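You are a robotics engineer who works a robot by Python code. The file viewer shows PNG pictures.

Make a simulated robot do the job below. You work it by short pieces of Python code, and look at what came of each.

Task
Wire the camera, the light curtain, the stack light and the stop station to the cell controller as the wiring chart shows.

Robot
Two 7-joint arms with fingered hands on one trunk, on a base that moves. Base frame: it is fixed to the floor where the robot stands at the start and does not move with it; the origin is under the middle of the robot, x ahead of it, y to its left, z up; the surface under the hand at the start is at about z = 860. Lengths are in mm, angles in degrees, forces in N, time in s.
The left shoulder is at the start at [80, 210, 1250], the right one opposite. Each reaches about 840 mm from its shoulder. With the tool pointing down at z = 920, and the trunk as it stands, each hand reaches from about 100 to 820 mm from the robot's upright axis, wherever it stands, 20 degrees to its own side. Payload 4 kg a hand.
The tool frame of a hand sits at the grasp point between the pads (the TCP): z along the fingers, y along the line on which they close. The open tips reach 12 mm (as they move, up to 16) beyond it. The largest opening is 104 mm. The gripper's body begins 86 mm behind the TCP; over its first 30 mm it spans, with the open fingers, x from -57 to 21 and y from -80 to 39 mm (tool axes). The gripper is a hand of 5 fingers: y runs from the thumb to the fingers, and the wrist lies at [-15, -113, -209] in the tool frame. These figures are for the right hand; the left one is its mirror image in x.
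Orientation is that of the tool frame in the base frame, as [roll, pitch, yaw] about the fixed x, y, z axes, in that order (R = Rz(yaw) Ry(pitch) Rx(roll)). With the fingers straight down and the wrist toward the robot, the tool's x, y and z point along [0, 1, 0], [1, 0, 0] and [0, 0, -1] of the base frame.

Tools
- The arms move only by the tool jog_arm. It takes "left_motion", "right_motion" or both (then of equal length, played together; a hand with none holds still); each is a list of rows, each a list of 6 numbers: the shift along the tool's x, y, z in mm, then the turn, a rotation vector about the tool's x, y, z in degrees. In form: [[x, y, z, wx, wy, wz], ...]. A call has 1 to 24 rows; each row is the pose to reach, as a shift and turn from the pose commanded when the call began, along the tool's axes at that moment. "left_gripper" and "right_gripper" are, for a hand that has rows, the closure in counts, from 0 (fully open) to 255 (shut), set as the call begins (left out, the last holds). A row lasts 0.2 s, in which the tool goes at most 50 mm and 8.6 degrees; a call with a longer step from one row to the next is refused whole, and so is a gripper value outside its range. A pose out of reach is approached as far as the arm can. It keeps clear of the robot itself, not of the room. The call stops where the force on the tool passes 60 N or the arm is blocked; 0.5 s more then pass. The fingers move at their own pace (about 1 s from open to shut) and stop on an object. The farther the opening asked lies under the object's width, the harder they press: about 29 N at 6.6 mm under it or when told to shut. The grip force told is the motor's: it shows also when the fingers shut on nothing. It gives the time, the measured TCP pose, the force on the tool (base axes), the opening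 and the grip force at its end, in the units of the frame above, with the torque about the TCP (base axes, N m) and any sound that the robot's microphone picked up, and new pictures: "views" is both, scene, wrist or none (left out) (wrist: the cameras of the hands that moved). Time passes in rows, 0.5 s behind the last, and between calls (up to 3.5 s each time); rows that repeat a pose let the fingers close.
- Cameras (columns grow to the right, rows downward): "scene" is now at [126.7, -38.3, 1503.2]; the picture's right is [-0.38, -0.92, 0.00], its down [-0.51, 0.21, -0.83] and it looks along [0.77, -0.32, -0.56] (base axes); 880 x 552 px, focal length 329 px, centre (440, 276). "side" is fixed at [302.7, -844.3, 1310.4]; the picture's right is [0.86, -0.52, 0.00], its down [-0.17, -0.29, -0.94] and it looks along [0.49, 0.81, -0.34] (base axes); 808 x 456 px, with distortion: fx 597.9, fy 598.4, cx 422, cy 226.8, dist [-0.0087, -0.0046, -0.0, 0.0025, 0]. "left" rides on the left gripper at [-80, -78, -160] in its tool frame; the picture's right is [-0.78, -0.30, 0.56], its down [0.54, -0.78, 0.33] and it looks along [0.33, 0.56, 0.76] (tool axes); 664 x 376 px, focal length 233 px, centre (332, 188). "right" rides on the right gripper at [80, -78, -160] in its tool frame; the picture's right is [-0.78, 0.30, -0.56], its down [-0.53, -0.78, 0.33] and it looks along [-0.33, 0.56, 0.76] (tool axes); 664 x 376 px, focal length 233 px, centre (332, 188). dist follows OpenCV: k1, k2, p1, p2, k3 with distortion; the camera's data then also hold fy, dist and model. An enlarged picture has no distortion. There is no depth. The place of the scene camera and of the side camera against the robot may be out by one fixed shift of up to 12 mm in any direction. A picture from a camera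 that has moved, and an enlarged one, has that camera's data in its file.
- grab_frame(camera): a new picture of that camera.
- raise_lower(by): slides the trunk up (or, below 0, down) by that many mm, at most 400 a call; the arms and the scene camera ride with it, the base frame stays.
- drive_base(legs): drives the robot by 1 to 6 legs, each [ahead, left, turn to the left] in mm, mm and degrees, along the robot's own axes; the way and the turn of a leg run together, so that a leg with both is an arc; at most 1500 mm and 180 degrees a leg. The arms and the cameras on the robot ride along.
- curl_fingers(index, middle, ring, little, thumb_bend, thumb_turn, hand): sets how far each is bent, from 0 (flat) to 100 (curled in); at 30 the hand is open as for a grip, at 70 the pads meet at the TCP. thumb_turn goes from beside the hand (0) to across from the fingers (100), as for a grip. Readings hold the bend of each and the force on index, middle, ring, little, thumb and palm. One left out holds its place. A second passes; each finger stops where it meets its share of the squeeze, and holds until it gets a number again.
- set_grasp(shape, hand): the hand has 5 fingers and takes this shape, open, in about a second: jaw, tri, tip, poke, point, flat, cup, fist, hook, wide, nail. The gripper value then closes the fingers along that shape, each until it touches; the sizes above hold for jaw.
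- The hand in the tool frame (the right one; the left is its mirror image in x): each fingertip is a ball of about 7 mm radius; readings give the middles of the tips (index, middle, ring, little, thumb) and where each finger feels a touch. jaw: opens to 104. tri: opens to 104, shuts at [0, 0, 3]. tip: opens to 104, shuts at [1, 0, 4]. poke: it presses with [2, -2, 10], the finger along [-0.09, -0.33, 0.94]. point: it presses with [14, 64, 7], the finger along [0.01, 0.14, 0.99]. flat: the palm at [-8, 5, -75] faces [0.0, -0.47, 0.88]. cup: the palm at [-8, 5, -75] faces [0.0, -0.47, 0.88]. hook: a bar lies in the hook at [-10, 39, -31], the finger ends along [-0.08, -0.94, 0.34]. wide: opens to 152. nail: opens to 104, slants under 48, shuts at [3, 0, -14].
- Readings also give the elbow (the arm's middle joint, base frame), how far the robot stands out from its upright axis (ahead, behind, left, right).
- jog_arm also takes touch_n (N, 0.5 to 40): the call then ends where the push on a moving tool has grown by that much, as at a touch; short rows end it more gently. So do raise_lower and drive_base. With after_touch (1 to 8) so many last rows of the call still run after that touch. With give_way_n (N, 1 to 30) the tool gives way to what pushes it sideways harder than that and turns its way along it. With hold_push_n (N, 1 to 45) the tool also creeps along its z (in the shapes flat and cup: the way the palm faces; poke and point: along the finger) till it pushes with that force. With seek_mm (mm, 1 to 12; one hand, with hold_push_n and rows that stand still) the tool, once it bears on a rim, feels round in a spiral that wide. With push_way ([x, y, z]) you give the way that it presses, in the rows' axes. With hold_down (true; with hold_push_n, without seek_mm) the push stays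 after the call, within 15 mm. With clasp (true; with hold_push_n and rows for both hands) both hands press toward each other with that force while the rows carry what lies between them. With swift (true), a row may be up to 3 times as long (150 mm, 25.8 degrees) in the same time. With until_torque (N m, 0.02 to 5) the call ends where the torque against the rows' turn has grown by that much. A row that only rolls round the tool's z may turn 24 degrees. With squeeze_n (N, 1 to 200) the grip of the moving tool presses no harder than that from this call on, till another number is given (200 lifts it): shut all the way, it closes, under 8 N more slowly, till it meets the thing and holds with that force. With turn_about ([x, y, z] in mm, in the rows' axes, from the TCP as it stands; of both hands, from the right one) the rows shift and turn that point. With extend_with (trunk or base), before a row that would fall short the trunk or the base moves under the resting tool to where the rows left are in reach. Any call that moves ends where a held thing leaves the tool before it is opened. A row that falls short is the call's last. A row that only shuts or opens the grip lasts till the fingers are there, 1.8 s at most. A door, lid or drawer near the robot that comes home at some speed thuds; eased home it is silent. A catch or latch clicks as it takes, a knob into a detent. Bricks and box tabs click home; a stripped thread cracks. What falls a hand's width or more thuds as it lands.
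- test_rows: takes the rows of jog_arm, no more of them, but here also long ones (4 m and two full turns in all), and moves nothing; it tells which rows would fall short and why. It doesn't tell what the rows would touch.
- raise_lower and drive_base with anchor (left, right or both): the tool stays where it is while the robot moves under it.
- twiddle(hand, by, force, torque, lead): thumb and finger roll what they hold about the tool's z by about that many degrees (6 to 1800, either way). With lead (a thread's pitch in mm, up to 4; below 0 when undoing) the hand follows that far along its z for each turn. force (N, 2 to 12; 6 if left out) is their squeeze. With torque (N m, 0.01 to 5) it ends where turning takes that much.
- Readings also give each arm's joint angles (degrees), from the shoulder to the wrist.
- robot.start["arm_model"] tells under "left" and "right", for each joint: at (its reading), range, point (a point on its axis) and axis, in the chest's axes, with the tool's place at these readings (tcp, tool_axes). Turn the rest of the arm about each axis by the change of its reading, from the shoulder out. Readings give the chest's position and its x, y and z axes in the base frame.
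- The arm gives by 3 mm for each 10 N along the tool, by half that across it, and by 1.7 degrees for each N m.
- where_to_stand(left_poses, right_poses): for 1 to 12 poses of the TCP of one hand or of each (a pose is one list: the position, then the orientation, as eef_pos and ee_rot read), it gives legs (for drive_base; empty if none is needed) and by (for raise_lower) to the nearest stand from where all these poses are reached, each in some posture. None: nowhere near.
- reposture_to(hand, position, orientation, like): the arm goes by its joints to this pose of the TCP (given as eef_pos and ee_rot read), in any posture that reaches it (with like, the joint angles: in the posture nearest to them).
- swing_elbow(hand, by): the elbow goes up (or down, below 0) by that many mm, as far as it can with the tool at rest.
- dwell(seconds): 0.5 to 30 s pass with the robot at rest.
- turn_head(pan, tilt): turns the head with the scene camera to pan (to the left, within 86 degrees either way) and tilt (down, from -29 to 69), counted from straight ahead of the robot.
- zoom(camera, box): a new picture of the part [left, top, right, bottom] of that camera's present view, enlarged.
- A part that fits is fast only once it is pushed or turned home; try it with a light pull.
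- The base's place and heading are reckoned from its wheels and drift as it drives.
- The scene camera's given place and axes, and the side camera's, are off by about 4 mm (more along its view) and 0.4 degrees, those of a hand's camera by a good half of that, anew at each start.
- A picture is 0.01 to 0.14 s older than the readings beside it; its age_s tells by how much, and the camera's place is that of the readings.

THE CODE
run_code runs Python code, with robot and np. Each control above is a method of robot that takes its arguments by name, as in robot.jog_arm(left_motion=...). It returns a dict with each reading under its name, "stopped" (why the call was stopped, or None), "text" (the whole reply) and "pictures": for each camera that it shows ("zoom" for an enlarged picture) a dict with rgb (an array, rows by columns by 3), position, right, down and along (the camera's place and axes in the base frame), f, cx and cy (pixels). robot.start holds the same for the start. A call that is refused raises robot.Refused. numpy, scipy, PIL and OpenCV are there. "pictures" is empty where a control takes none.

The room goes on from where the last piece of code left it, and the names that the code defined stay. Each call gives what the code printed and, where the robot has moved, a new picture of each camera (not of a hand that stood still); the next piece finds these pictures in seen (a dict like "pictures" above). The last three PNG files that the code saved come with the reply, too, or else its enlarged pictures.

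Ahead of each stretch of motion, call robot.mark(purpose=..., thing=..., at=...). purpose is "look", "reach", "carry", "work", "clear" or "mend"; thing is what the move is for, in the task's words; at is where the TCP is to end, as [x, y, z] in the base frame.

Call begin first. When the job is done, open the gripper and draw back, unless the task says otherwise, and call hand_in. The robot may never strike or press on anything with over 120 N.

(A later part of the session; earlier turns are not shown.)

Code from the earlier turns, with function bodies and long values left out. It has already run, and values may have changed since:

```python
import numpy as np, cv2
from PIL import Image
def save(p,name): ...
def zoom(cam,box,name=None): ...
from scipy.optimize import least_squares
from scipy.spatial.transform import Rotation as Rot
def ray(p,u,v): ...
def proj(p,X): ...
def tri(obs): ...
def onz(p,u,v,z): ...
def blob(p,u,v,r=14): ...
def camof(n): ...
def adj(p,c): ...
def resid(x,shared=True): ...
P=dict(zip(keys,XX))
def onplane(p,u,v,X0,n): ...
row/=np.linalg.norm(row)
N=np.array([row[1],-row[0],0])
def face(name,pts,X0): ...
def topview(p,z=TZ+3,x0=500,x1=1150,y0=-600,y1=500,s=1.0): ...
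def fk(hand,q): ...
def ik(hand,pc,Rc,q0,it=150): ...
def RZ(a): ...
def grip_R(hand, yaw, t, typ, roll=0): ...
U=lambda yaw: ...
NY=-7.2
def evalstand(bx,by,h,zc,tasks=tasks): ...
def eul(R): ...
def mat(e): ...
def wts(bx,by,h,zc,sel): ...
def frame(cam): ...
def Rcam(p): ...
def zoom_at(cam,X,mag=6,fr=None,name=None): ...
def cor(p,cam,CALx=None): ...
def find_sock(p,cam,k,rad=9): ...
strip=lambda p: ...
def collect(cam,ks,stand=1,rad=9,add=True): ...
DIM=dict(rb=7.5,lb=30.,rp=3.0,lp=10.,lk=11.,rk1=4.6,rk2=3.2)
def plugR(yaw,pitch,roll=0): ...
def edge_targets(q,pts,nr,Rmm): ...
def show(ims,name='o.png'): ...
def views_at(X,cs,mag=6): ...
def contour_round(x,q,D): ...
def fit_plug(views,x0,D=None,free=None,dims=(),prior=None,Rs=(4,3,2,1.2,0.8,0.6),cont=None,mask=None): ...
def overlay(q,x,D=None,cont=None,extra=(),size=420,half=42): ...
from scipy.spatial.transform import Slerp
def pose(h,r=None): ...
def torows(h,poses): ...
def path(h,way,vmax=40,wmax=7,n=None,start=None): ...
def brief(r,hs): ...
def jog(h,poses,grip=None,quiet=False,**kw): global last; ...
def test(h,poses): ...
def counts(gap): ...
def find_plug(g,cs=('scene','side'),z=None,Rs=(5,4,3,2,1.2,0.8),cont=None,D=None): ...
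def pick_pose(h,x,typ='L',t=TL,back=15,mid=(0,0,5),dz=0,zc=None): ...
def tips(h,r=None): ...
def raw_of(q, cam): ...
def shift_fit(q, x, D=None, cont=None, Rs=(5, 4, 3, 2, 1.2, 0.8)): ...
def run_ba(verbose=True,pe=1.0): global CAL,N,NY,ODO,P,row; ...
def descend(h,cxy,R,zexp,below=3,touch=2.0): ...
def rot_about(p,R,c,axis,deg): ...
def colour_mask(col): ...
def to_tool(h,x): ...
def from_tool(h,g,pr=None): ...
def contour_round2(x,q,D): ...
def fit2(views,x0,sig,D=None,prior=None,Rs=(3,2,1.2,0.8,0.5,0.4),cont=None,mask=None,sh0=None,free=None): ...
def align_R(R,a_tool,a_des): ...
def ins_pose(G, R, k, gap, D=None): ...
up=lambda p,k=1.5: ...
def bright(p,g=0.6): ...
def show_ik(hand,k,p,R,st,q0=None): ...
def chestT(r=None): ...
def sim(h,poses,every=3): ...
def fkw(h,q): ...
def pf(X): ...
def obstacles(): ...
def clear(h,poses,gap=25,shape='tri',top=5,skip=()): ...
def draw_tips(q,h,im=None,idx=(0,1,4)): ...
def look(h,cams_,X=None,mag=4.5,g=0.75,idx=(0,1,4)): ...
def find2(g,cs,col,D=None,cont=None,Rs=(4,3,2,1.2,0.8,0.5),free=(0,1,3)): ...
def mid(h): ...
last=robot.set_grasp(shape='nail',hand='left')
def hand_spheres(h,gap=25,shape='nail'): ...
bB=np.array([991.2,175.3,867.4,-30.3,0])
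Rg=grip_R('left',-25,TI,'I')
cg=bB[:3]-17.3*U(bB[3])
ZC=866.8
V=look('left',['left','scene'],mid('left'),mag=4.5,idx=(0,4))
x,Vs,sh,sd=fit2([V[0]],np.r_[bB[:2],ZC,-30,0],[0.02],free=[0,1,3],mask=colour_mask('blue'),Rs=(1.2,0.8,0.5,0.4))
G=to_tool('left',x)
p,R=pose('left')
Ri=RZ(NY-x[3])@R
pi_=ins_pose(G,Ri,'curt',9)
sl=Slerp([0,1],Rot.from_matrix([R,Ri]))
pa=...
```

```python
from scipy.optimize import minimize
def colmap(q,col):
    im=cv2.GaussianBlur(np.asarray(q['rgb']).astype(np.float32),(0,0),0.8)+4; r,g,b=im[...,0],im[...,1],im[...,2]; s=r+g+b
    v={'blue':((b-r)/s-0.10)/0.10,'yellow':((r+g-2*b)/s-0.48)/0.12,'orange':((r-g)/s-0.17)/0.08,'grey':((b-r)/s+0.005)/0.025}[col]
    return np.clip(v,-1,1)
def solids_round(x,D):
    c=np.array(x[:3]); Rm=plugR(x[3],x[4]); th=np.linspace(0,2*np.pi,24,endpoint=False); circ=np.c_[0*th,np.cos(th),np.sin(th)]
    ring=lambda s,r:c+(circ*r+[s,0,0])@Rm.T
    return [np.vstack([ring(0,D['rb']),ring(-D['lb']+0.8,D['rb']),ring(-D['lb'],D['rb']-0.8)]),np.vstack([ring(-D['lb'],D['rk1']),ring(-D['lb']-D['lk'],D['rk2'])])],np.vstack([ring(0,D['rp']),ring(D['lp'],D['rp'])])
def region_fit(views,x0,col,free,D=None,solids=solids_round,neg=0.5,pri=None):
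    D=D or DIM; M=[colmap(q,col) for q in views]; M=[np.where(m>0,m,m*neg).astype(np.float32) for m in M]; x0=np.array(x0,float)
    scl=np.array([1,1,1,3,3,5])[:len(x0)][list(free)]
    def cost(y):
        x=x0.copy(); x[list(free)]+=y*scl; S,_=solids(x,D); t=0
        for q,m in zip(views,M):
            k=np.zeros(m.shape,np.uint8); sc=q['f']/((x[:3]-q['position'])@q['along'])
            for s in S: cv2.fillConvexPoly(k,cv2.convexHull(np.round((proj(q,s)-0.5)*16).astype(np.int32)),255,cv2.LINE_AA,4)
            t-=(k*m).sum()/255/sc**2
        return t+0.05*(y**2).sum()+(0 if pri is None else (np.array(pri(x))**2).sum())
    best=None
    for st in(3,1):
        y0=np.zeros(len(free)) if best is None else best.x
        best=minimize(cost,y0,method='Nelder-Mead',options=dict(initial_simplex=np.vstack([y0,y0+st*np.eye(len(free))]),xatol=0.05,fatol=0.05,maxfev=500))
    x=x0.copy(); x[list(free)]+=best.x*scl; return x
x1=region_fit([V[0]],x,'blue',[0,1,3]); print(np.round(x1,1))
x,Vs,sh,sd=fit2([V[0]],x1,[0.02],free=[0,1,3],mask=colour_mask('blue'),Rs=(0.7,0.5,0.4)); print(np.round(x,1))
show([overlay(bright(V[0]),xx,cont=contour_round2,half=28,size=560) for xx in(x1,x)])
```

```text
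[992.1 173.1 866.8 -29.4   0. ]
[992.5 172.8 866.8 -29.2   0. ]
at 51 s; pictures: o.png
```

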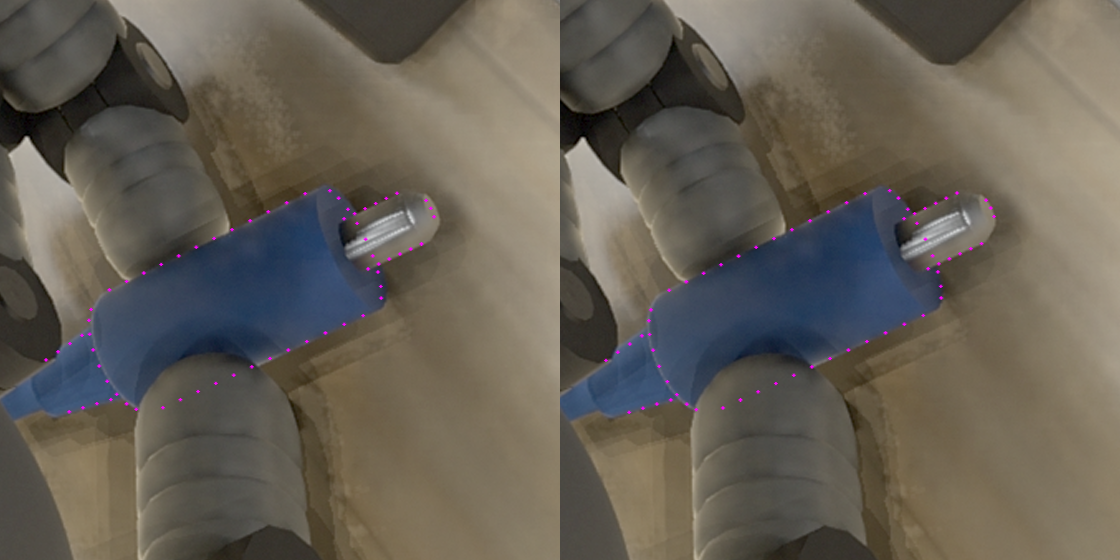

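```python
G=to_tool('left',x); print(np.round(G[0],1),np.round(G[1][:,0],3))
p,R=pose('left')
Ri=RZ(NY-x[3])@R; pi_=ins_pose(G,Ri,'curt',9); print(pi_,eul(Ri))
sl=Slerp([0,1],Rot.from_matrix([R,Ri]))
pa=[(p+[0,0,3],R),(p+[0,0,10],R)]+path('left',[(p*0.7+pi_*0.3-5*N+[0,0,18],sl(0.3).as_matrix()),(pi_,Ri)],vmax=10,wmax=5,start=(p+[0,0,10],R))
FING=[('bench',n) for n in('thumb','thumbtip','index','indextip','middle')]
clear('left',pa+[(pi_+18*N,Ri)],13,'nail',top=6,skip=FING)
jog('left',pa)
V=look('left',['left','scene'],mid('left')+15*N,mag=4.5,idx=(0,4))
x=from_tool('left',G); print(np.round(x,1))
show([overlay(bright(v),x,cont=contour_round2,half=28,size=560,extra=[P['curt']]) for v in V])
```

```text
[-21.8  -4.3 -12.9] [-0.994 -0.076  0.076]
[972.99287181 223.52295368 885.6313642 ] [179.8          4.4        176.98306464]
clear: [(4.4, 1, 'curt', 'index'), (4.7, 10, 'curt', 'thumb'), (8.0, 0, 'curt', 'palm'), (10.2, 10, 'curt', 'thumbtip'), (14.9, 1, 'column', 'index'), (15.2, 10, 'column', 'palm')]
left t 53.9 stop None pos [971.3, 224.2, 884.3] rot [-179.8, 4.3, 176.8] F [0.1, 0.0, 0.1] T [0.03, -0.01, 0.0] gap 9.1 grip 5.0
   q [20.1, 69.1, -68.8, 49.2, 25.4, -104.4, 114.9] elbow [683.9, 283.3, 1075.6] tips [-3.6, 10.6, -13.2] [-3.5, -13.1, -15.2] ff [4.1, 0.0, 0.0, 0.1, 4.1, 0.1] chest [318.0, 1.9, 1192.3]
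   > left_touch: [[-2.9, 6.4, -13.6], -, -, -, [-2.5, -8.1, -13.7]]
   > left joints allow a turn about the tool's z of: [190.0, -30.0]
[991.8 218.8 898.8  -7.6  -0.1  -0.4]
at 54 s; pictures: scene, left, side, h1.png, h2.png, o.png
```

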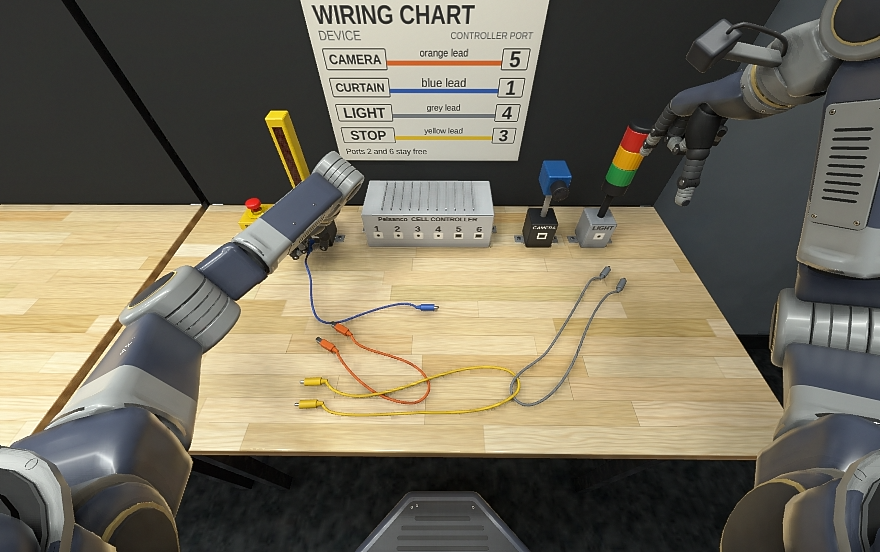

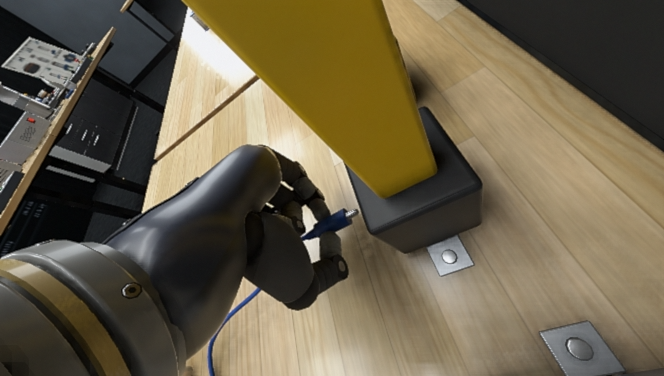

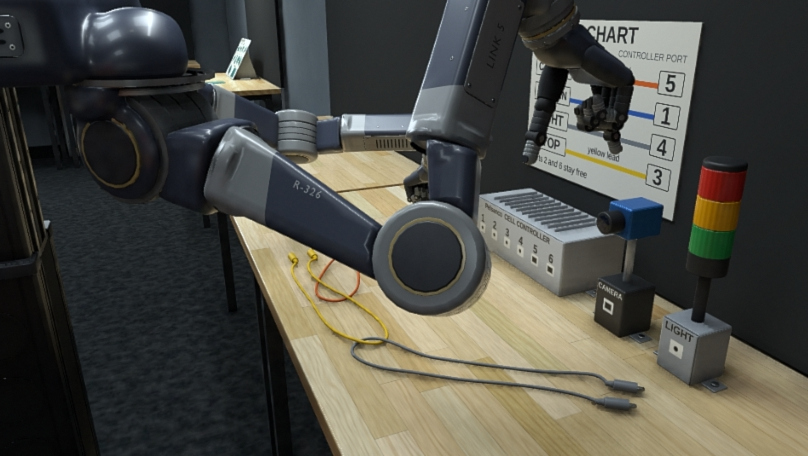

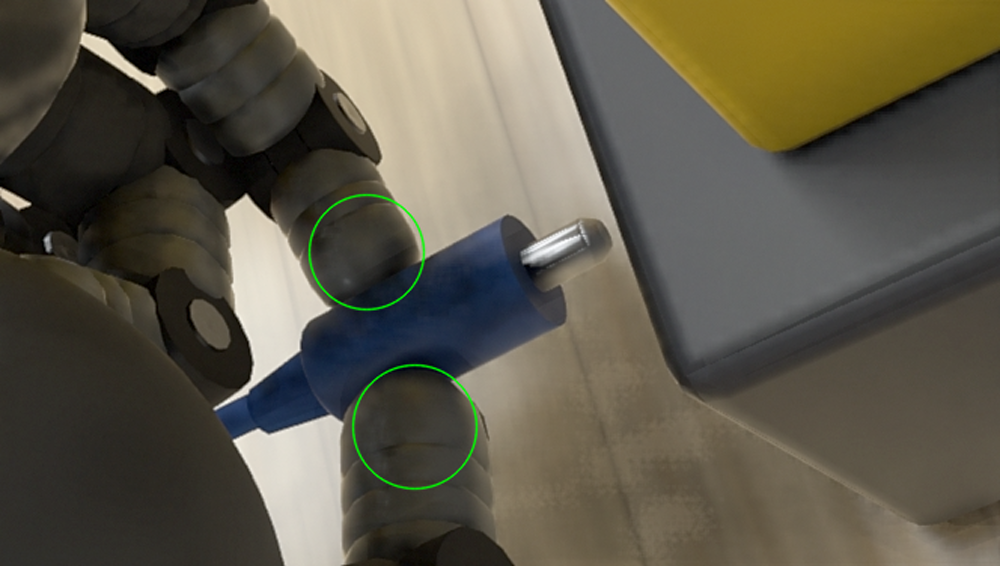

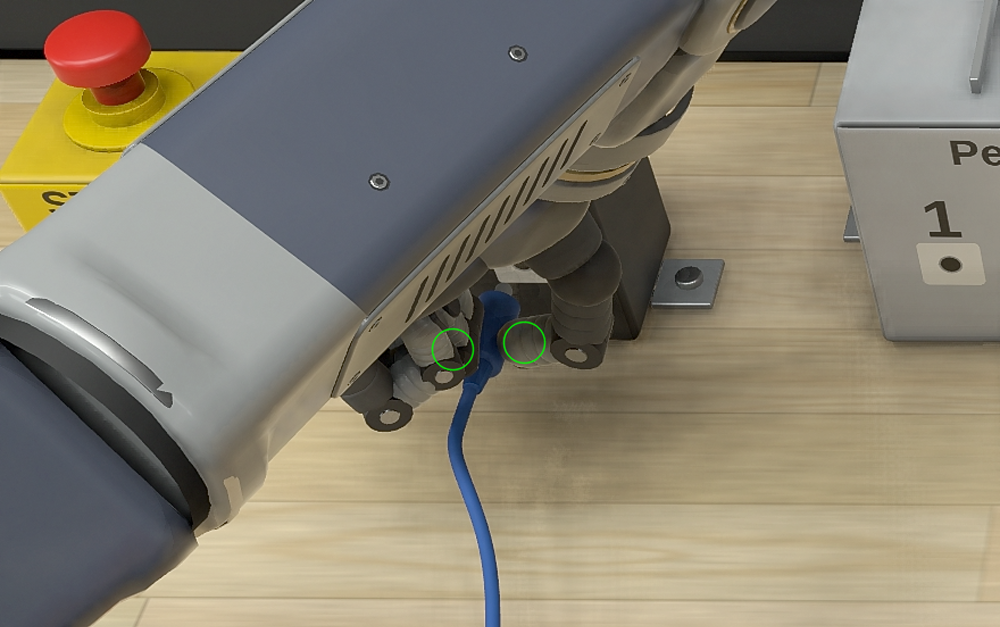

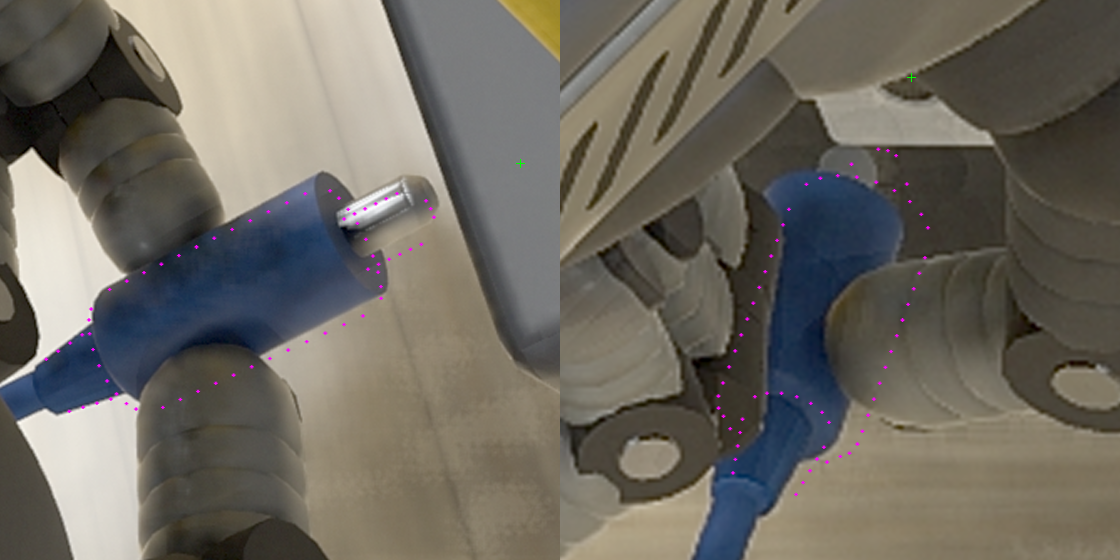

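```python
def local_fix(q,cam,ks,w=None):
    # shift a corrected view so that nearby sockets project where they are seen
    fr=frame(cam); d=[]
    for k in ks:
        p=zoom_at(cam,P[k],6,fr); f=find_sock(p,cam,k,6)
        if f is None: continue
        qq=cor(p,cam); u=proj(qq,P[k]); z=(P[k]-qq['position'])@qq['along']; d.append((u-f[:2])*z/qq['f']); print('  fix',cam,k,np.round(d[-1],2))
    if not d: return q
    d=np.mean(d,0); q2=dict(q); q2['position']=q['position']+d[0]*q['right']+d[1]*q['down']; return q2
def report(x,k,D=None):
    a=plugR(*x[3:])[:,0]; tip=x[:3]+(D or DIM)['lp']*a; d=tip-P[k]
    print('tip vs',k,'depth %.1f left %.1f up %.1f | yaw %.1f pitch %.1f'%(d@N,d@row,d[2],x[3]-NY,x[4]),('roll %.1f'%x[5] if len(x)>5 else ''))
    return d
V[1]=local_fix(V[1],'scene',['p1','p2'])
x1=region_fit(V,x[:5],'blue',[0,1,2,3,4],neg=0.3); report(x1,'curt')
x,Vs,sh,sd=fit2(V,x1,[0.4,0.3],mask=colour_mask('blue'),Rs=(1.0,0.7,0.5,0.4)); print(np.round(x,1),np.round(sh,2),np.round(sd,2)); report(x,'curt')
plate=lambda k:[P[k]+a*10.6*row+[0,0,b*9.4] for a in(-1,1) for b in(-1,1)]+[P[k]]
show([overlay(bright(v),x,cont=contour_round2,half=28,size=560,extra=plate('curt')) for v in Vs])
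```

```text
fix scene p1 [ 0.43 -0.05]
  fix scene p2 [ 0.39 -0.03]
tip vs curt depth -12.2 left 2.0 up -0.0 | yaw 1.6 pitch 0.2 
[990.6 219.9 900.7  -6.5   0.9] [[-0.28 -0.53]
 [ 0.3   0.1 ]] [0.34 0.28 0.41 0.33 0.63]
tip vs curt depth -12.1 left 1.5 up 0.7 | yaw 0.9 pitch 0.9
at 54 s; pictures: o.png
```

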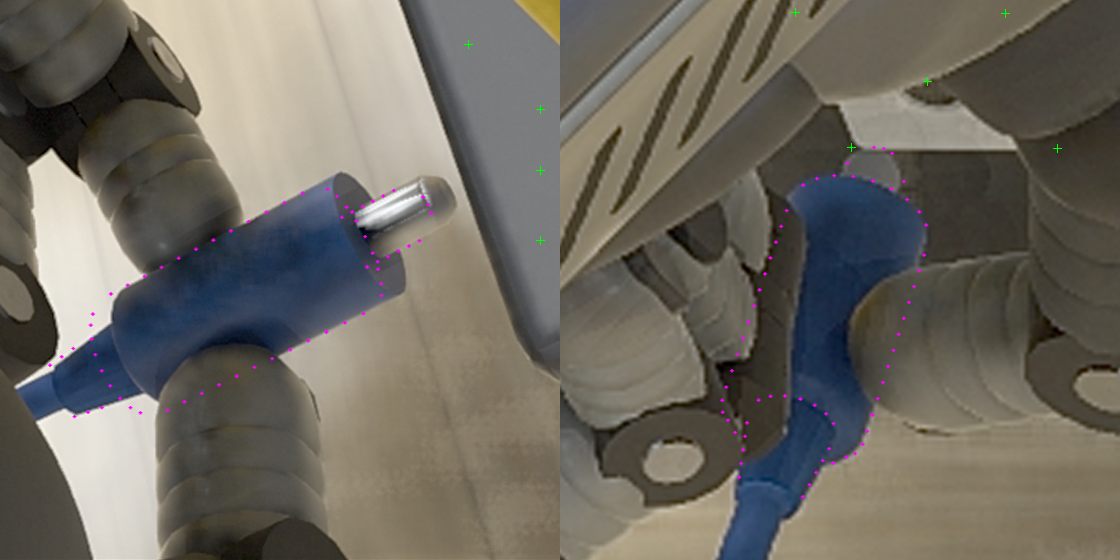

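```python
def crop(q,X,half=28,size=560,g=0.6):
    # a virtual camera that looks at X with 2*half mm across
    c=proj(q,X); sc=q['f']/((X-q['position'])@q['along']); k=size/(2*half*sc)
    M=np.array([[k,0,size/2-k*(c[0]-0.5)-0.5],[0,k,size/2-k*(c[1]-0.5)-0.5]])
    v={a:b for a,b in q.items() if a not in('_f','rgb')}
    v['rgb']=cv2.warpAffine(bright(q,g)['rgb'],M,(size,size),flags=cv2.INTER_CUBIC); v['f']=q['f']*k; v['cx']=size/2+k*(q['cx']-c[0]); v['cy']=size/2+k*(q['cy']-c[1]); v.pop('fy',None)
    return v
def dots(v,x,D=None,cont=None,extra=()):
    im=v['rgb'].copy(); pts,_,ids=(cont or contour_round2)(x,v,D or DIM)
    for u in proj(v,pts[ids>=0]): cv2.circle(im,tuple(int(t) for t in np.round((u-0.5)*16)),18,(255,0,255),-1,cv2.LINE_AA,4)
    for X in extra: cv2.drawMarker(im,tuple(int(t) for t in np.round(proj(v,X)-0.5)),(0,255,0),cv2.MARKER_CROSS,9,1)
    return im
def lm_fit(C,x0,LM,free=None,prior=None):
    x0=np.array(x0,float); free=list(free if free is not None else range(len(x0)))
    def res(y):
        x=x0.copy(); x[free]+=y; Rm=plugR(*x[3:]); r=[]
        for i,s,u,v in LM:
            s=np.array([s,0,0.]) if np.isscalar(s) else np.array(s,float); r+=list((proj(C[i],x[:3]+Rm@s)-[u%C[i]['rgb'].shape[1],v])/3)
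        return np.r_[r,y*0.02,prior(x) if prior else []]
    s=least_squares(res,np.zeros(len(free))); x=x0.copy(); x[free]+=s.x; print('lm res px',np.round(s.fun[:2*len(LM)]*3)); return x
Xc=x[:3]-8*plugR(x[3],x[4])[:,0]; C=[crop(v,Xc) for v in Vs]
x1=lm_fit(C,x,[(0,0,371,232),(0,9.1,447,198),(0,-37.5,65,392),(1,8,873,171),(1,-37.5,743,497),(1,-27.7,785,424)]); report(x1,'curt')
x2,Vs2,sh,sd=fit2(Vs,x1,[0.3,0.3],mask=colour_mask('blue'),Rs=(0.6,0.4,0.3)); print(np.round(x2,1),np.round(sh,2),np.round(sd,2)); report(x2,'curt')
Image.fromarray(np.vstack([np.hstack([dots(c,x1,extra=plate('curt')) for c in C]),np.hstack([dots(crop(v,Xc),x2,extra=plate('curt')) for v in Vs2])])).save('o.png')
```

```text
lm res px [ -5.   2.  -2.  -2.  -1. -13.   3.   3.  13.  -1.  -2.   1.]
tip vs curt depth -10.7 left 2.7 up -1.6 | yaw -0.0 pitch -0.2 
[992.8 220.6 899.   -6.    0.2] [[-0.15  0.02]
 [ 0.15 -0.24]] [0.27 0.26 0.38 0.37 0.67]
tip vs curt depth -10.0 left 2.6 up -1.1 | yaw 1.3 pitch 0.2
at 54 s; pictures: o.png
```

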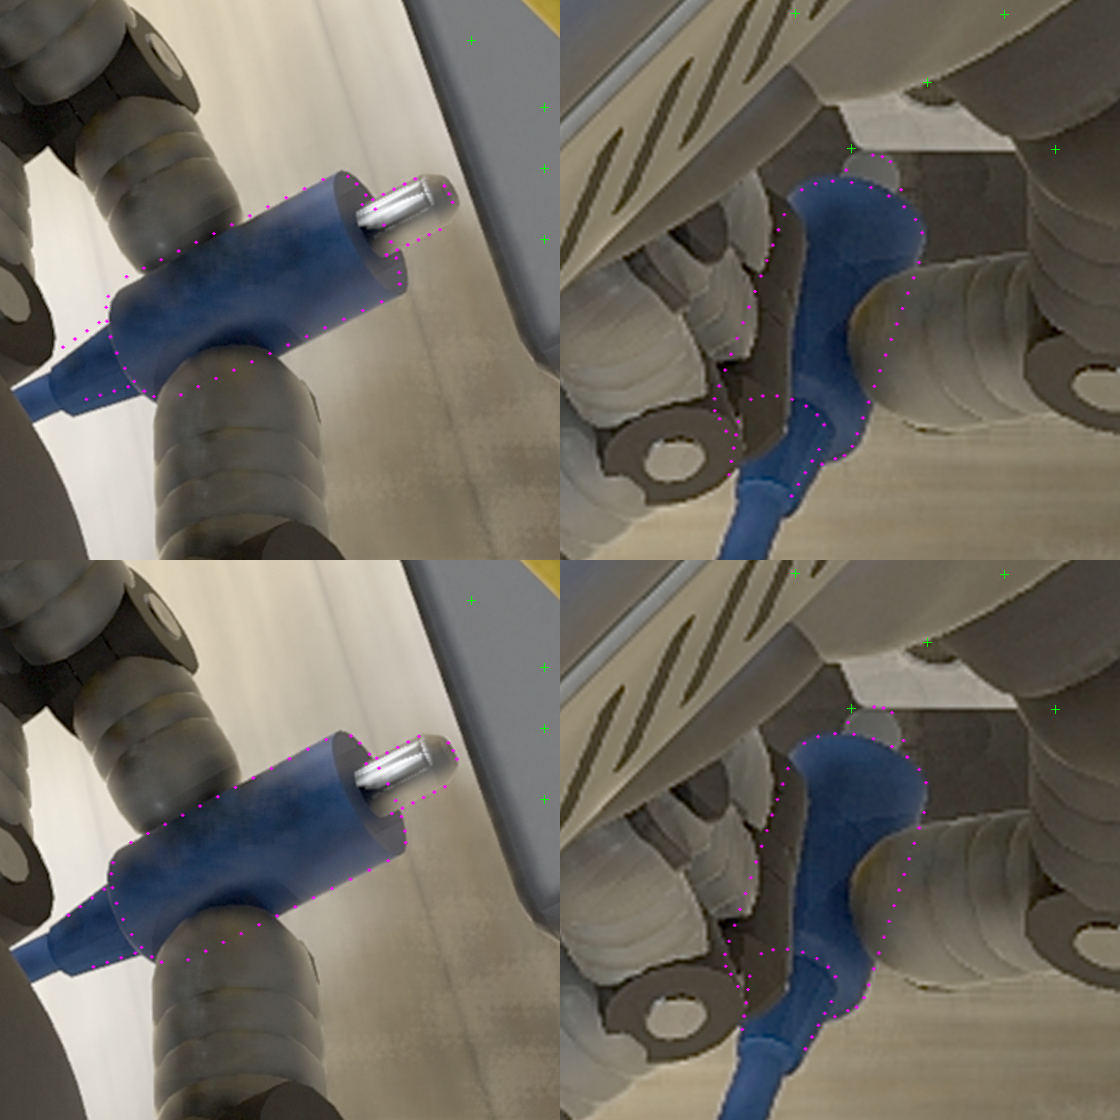

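```python
def insert_rows(h,x,k,D=None,to=10.0,step=1.3,rollfix=False):
    D=D or DIM; G=to_tool(h,x); p,R=pose(h)
    Ri=(plugR(NY,0,round(x[5]/90)*90)@G[1].T) if rollfix else align_R(R,G[1][:,0],N)
    d0=(x[:3]+D['lp']*plugR(*x[3:])[:,0]-P[k])@N; pa_=ins_pose(G,Ri,k,3.5,D); sl=Slerp([0,1],Rot.from_matrix([R,Ri]))
    n=max(3,int(np.ceil(np.linalg.norm(pa_-p)/3.5))); ps=[]
    for i in range(1,n+1):
        f=i/n; dv=pa_-p; dn=(dv@N)*N; g=min(1,f*1.4); ps.append((p+dn*f+(dv-dn)*g,sl(g).as_matrix()))
    for d in np.arange(-3.5+step,to+0.01,step): ps.append((ins_pose(G,Ri,k,-d,D),Ri))
    return ps,G
x=x2.copy(); x[:3]+=0.3*row
robot.mark(purpose='work',thing='blue lead into the light curtain',at=(P['curt']-21*N-[0,0,14]).round().tolist())
ps,G=insert_rows('left',x,'curt'); print(len(ps))
jog('left',ps,touch_n=4)
x=from_tool('left',G); report(x,'curt')
V=look('left',['left','scene'],mid('left')+10*N,mag=4.5,idx=(0,4))
show([dots(crop(v,x[:3]-8*N),x,extra=plate('curt')) for v in V])
```

```text
13
left t 56.7 stop stopped in row 11 (left hand): the force on the tool changed by as much as was asked; the commanded pose now lies on the row's line, as far along as the tool got pos [985.2, 220.8, 886.0] rot [-180.0, 4.1, 176.0] F [-1.3, 0.4, -0.1] T [0.0, -0.02, 0.02] gap 9.0 grip 5.2
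   q [17.6, 71.3, -69.9, 43.7, 27.3, -101.5, 113.4] elbow [693.1, 274.3, 1089.9] tips [-3.6, 10.6, -13.2] [-2.0, -13.3, -15.0] ff [4.4, 0.0, 0.0, 0.0, 4.2, 0.0] chest [317.6, 2.0, 1192.4]
   > left_touch: [[-2.6, 6.3, -14.1], -, -, -, [-1.8, -7.5, -13.6]]
   > left joints allow a turn about the tool's z of: [180.0, -30.0]
   > stopped in row 11 (left hand): the force on the tool changed by as much as was asked; the commanded pose now lies on the row's line, as far along as the tool got
tip vs curt depth 4.3 left 0.8 up 0.5 | yaw 0.6 pitch -0.0 roll 0.2
at 57 s; pictures: scene, left, side, h1.png, h2.png, o.png
```

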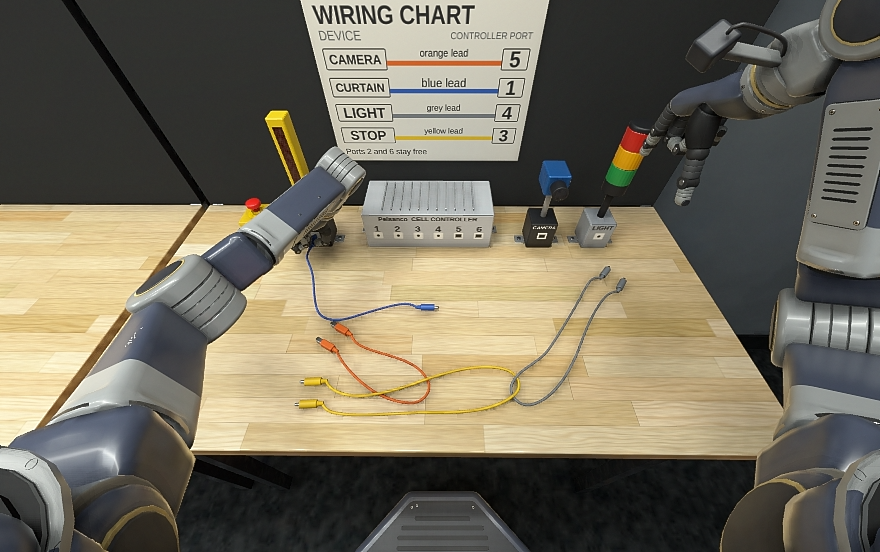

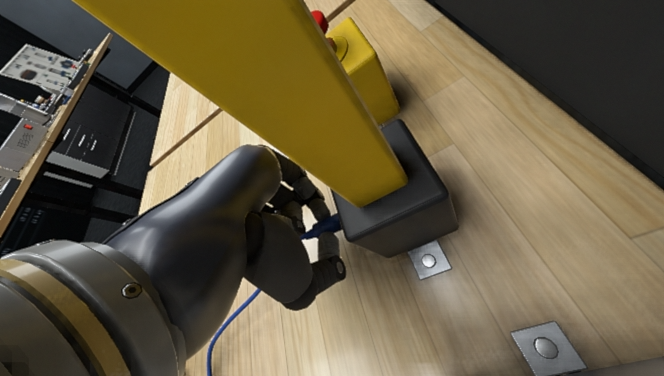

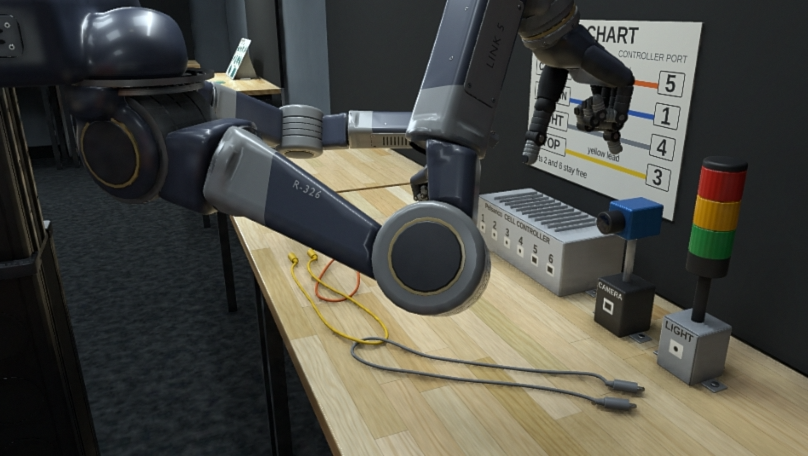

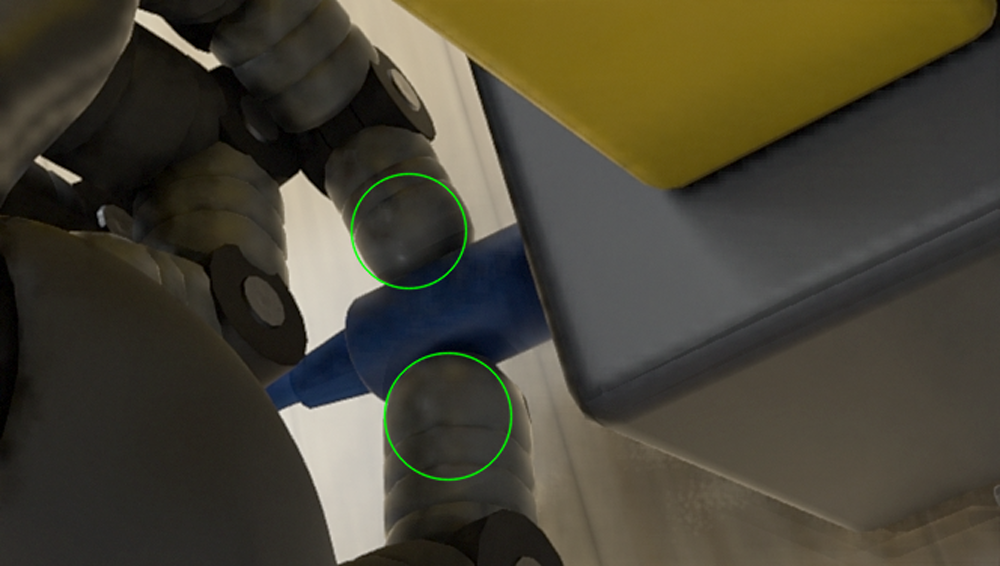

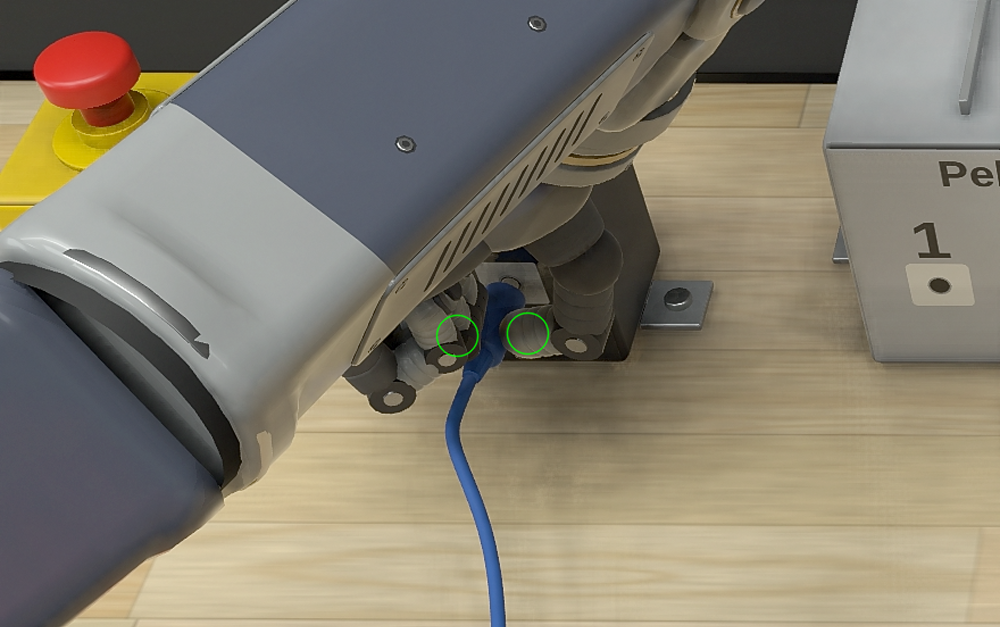

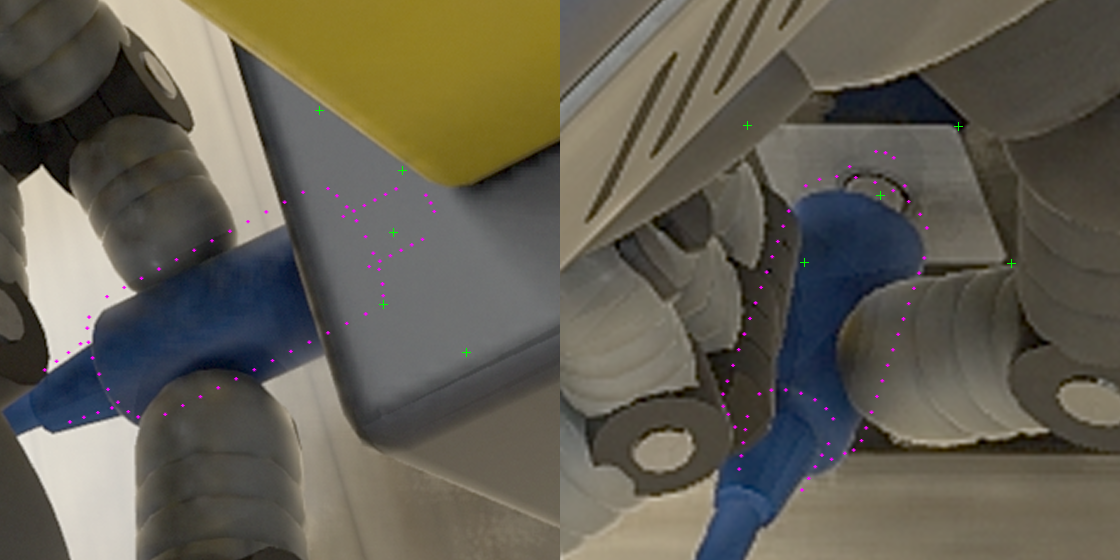

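```python
p,R=pose('left')
jog('left',[(p,R)]*8,grip=255,squeeze_n=10,hold_push_n=9,push_way=[float(v) for v in R.T@N])
x=from_tool('left',G); report(x,'curt')
V=look('left',['left','scene'],mid('left')+10*N,mag=4.5,idx=(0,4))
show([dots(crop(v,x[:3]-8*N),x,extra=plate('curt')) for v in V])
```

```text
left t 58.4 stop None pos [989.8, 221.4, 885.6] rot [180.0, 4.1, 176.0] F [-8.0, 2.2, -0.3] T [-0.06, -0.08, 0.01] gap 7.5 grip 9.5
   q [16.8, 71.6, -69.7, 41.8, 27.4, -100.8, 113.0] elbow [696.4, 269.4, 1092.5] tips [-4.6, 9.8, -14.3] [-0.8, -12.5, -14.6] ff [8.9, 0.0, 0.1, 0.0, 7.9, 0.0] chest [316.4, 3.1, 1192.2]
   > left_mean force: [-5.78, 1.96, 0.06]
   > left_touch: [[-3.8, 5.1, -12.9], -, -, -, [-2.4, -8.4, -14.0]]
   > right_mean force: [-0.11, 0.01, 0.1]
   > left joints allow a turn about the tool's z of: [180.0, -20.0]
tip vs curt depth 8.8 left 2.0 up 0.1 | yaw 0.6 pitch -0.0 roll 0.2
at 58 s; pictures: scene, side, h1.png, h2.png, o.png
```

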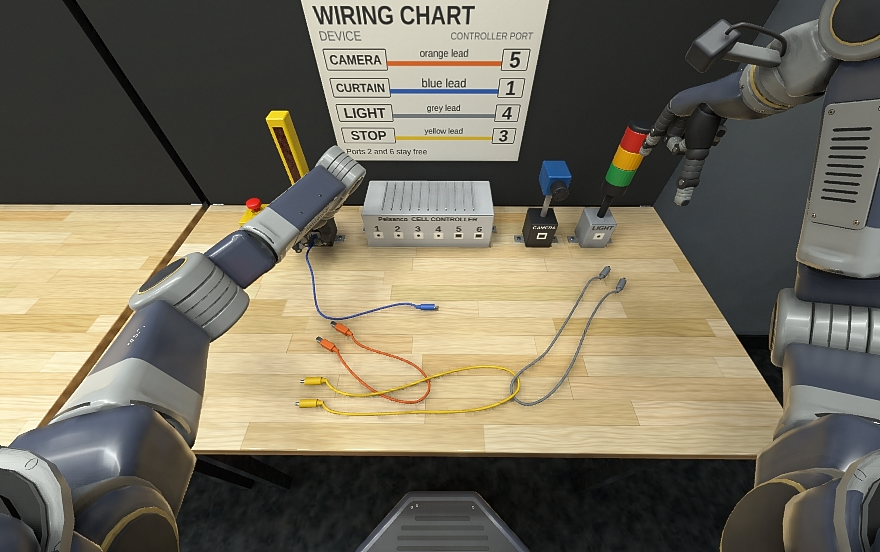

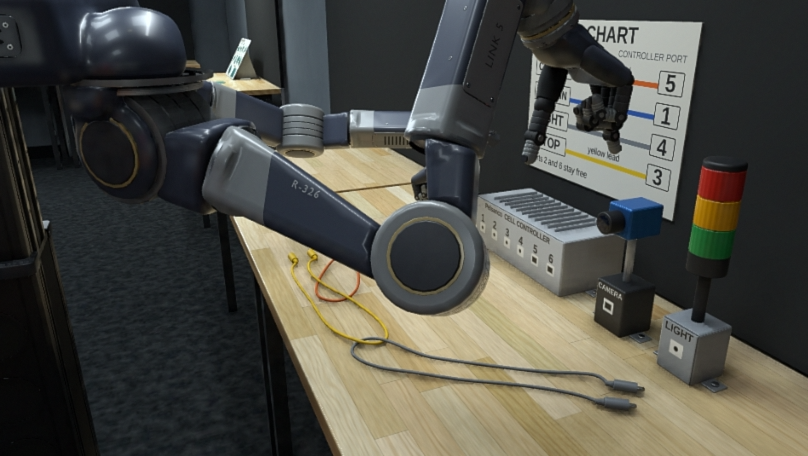

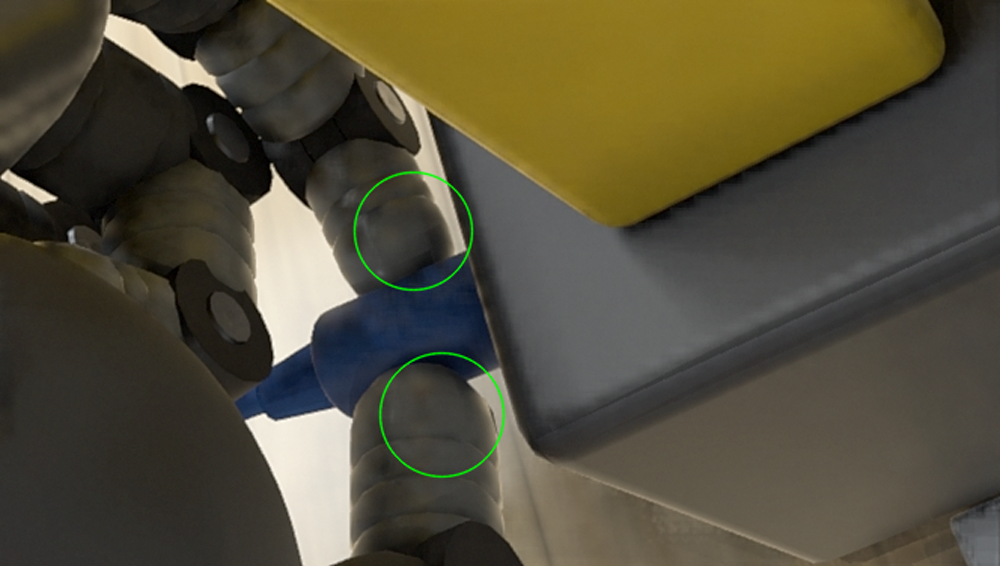

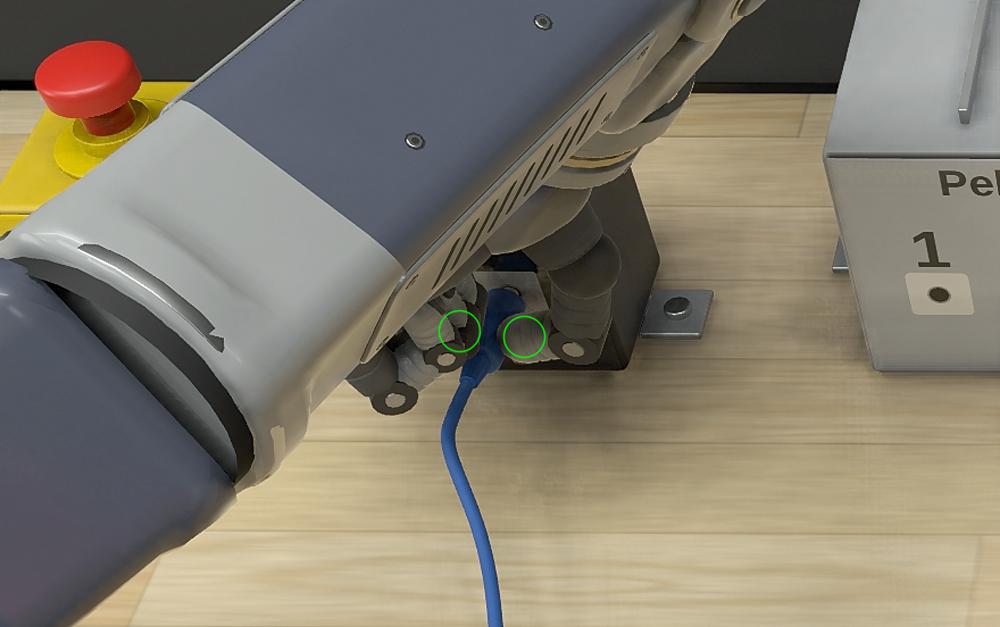

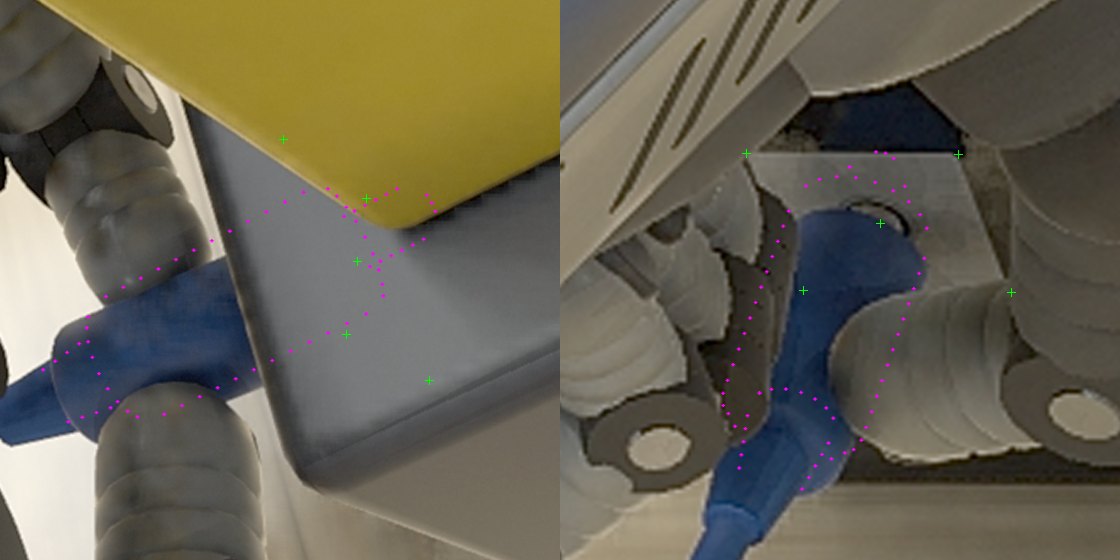

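```python
V[1]=local_fix(V[1],'scene',['p1','p2'])
def in_hole(k,D=None,s=0.3):
    def f(x):
        a=plugR(*x[3:])[:,0]; t=(P[k]-x[:3])@N/(a@N); d=x[:3]+t*a-P[k]; return [d@row/s,d[2]/s]
    return f
x0=np.r_[P['curt']-4.6*N,NY-1,0]
x2,Vs2,sh,sd=fit2(V,x0,[0.6,0.3],mask=colour_mask('blue'),Rs=(1.5,1,0.6,0.4,0.3),prior=in_hole('curt')); print(np.round(x2,1),np.round(sh,2),np.round(sd,2)); report(x2,'curt')
show([dots(crop(v,x2[:3]-14*N),x2,extra=plate('curt')) for v in Vs2])
```

```text
fix scene p1 [ 0.4  -0.02]
  fix scene p2 [ 0.37 -0.  ]
[1006.1  216.6  900.2  -10.2   -1.9] [[-0.61 -0.73]
 [ 0.08 -0.07]] [0.4  0.22 0.25 0.44 0.91]
tip vs curt depth 3.7 left -0.3 up -0.2 | yaw -2.9 pitch -1.9
at 58 s; pictures: o.png
```

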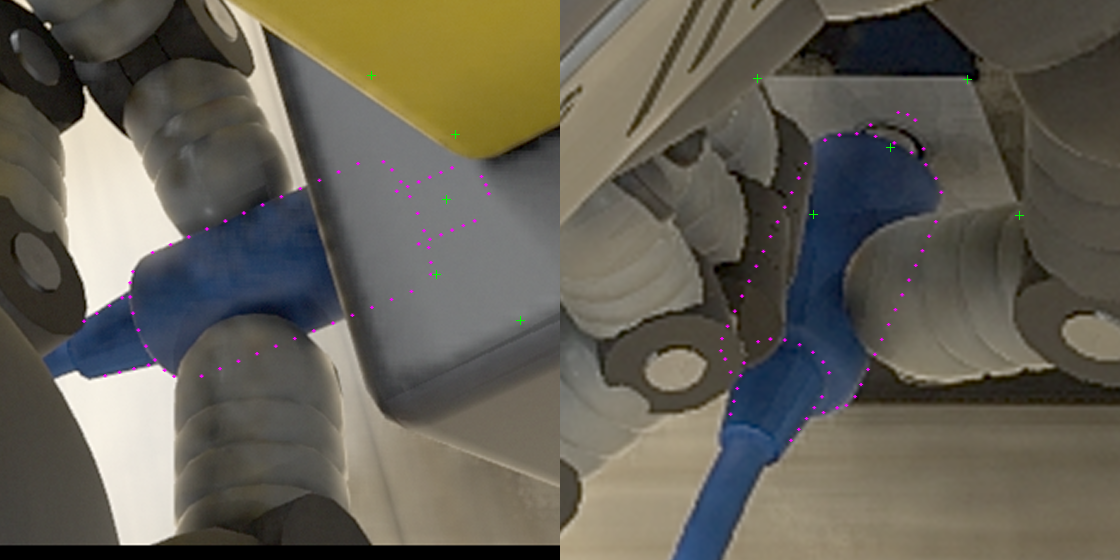

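```python
p,R=pose('left'); p1=p-1.4*row-[0,0,0.6]
jog('left',[(p1,R)]*10,grip=255,squeeze_n=15,hold_push_n=14,push_way=[float(v) for v in R.T@N])
V=look('left',['left','scene'],mid('left')+10*N,mag=4.5,idx=(0,4))
show([dots(crop(v,x2[:3]-14*N),x2,extra=plate('curt')) for v in V])
```

```text
left t 60.6 stop None pos [994.7, 219.6, 886.4] rot [179.9, 4.1, 175.9] F [-11.1, 2.7, 0.7] T [-0.04, -0.19, 0.02] gap 6.5 grip 14.7
   q [15.2, 72.2, -69.4, 38.9, 27.4, -99.6, 112.3] elbow [696.0, 264.7, 1096.5] tips [-3.3, 9.2, -12.6] [-2.2, -13.5, -14.8] ff [13.4, 0.1, 0.0, 0.0, 12.1, 0.0] chest [315.2, 3.9, 1191.4]
   > left_mean force: [-9.96, 2.74, 0.69]
   > left_touch: [[-2.8, 4.8, -13.3], -, -, -, [-1.8, -8.1, -15.0]]
   > right_mean force: [-0.08, 0.04, 0.06]
   > left joints allow a turn about the tool's z of: [170.0, -20.0]
   > heard: snap
at 61 s; pictures: scene, left, side, h1.png, h2.png, o.png
```

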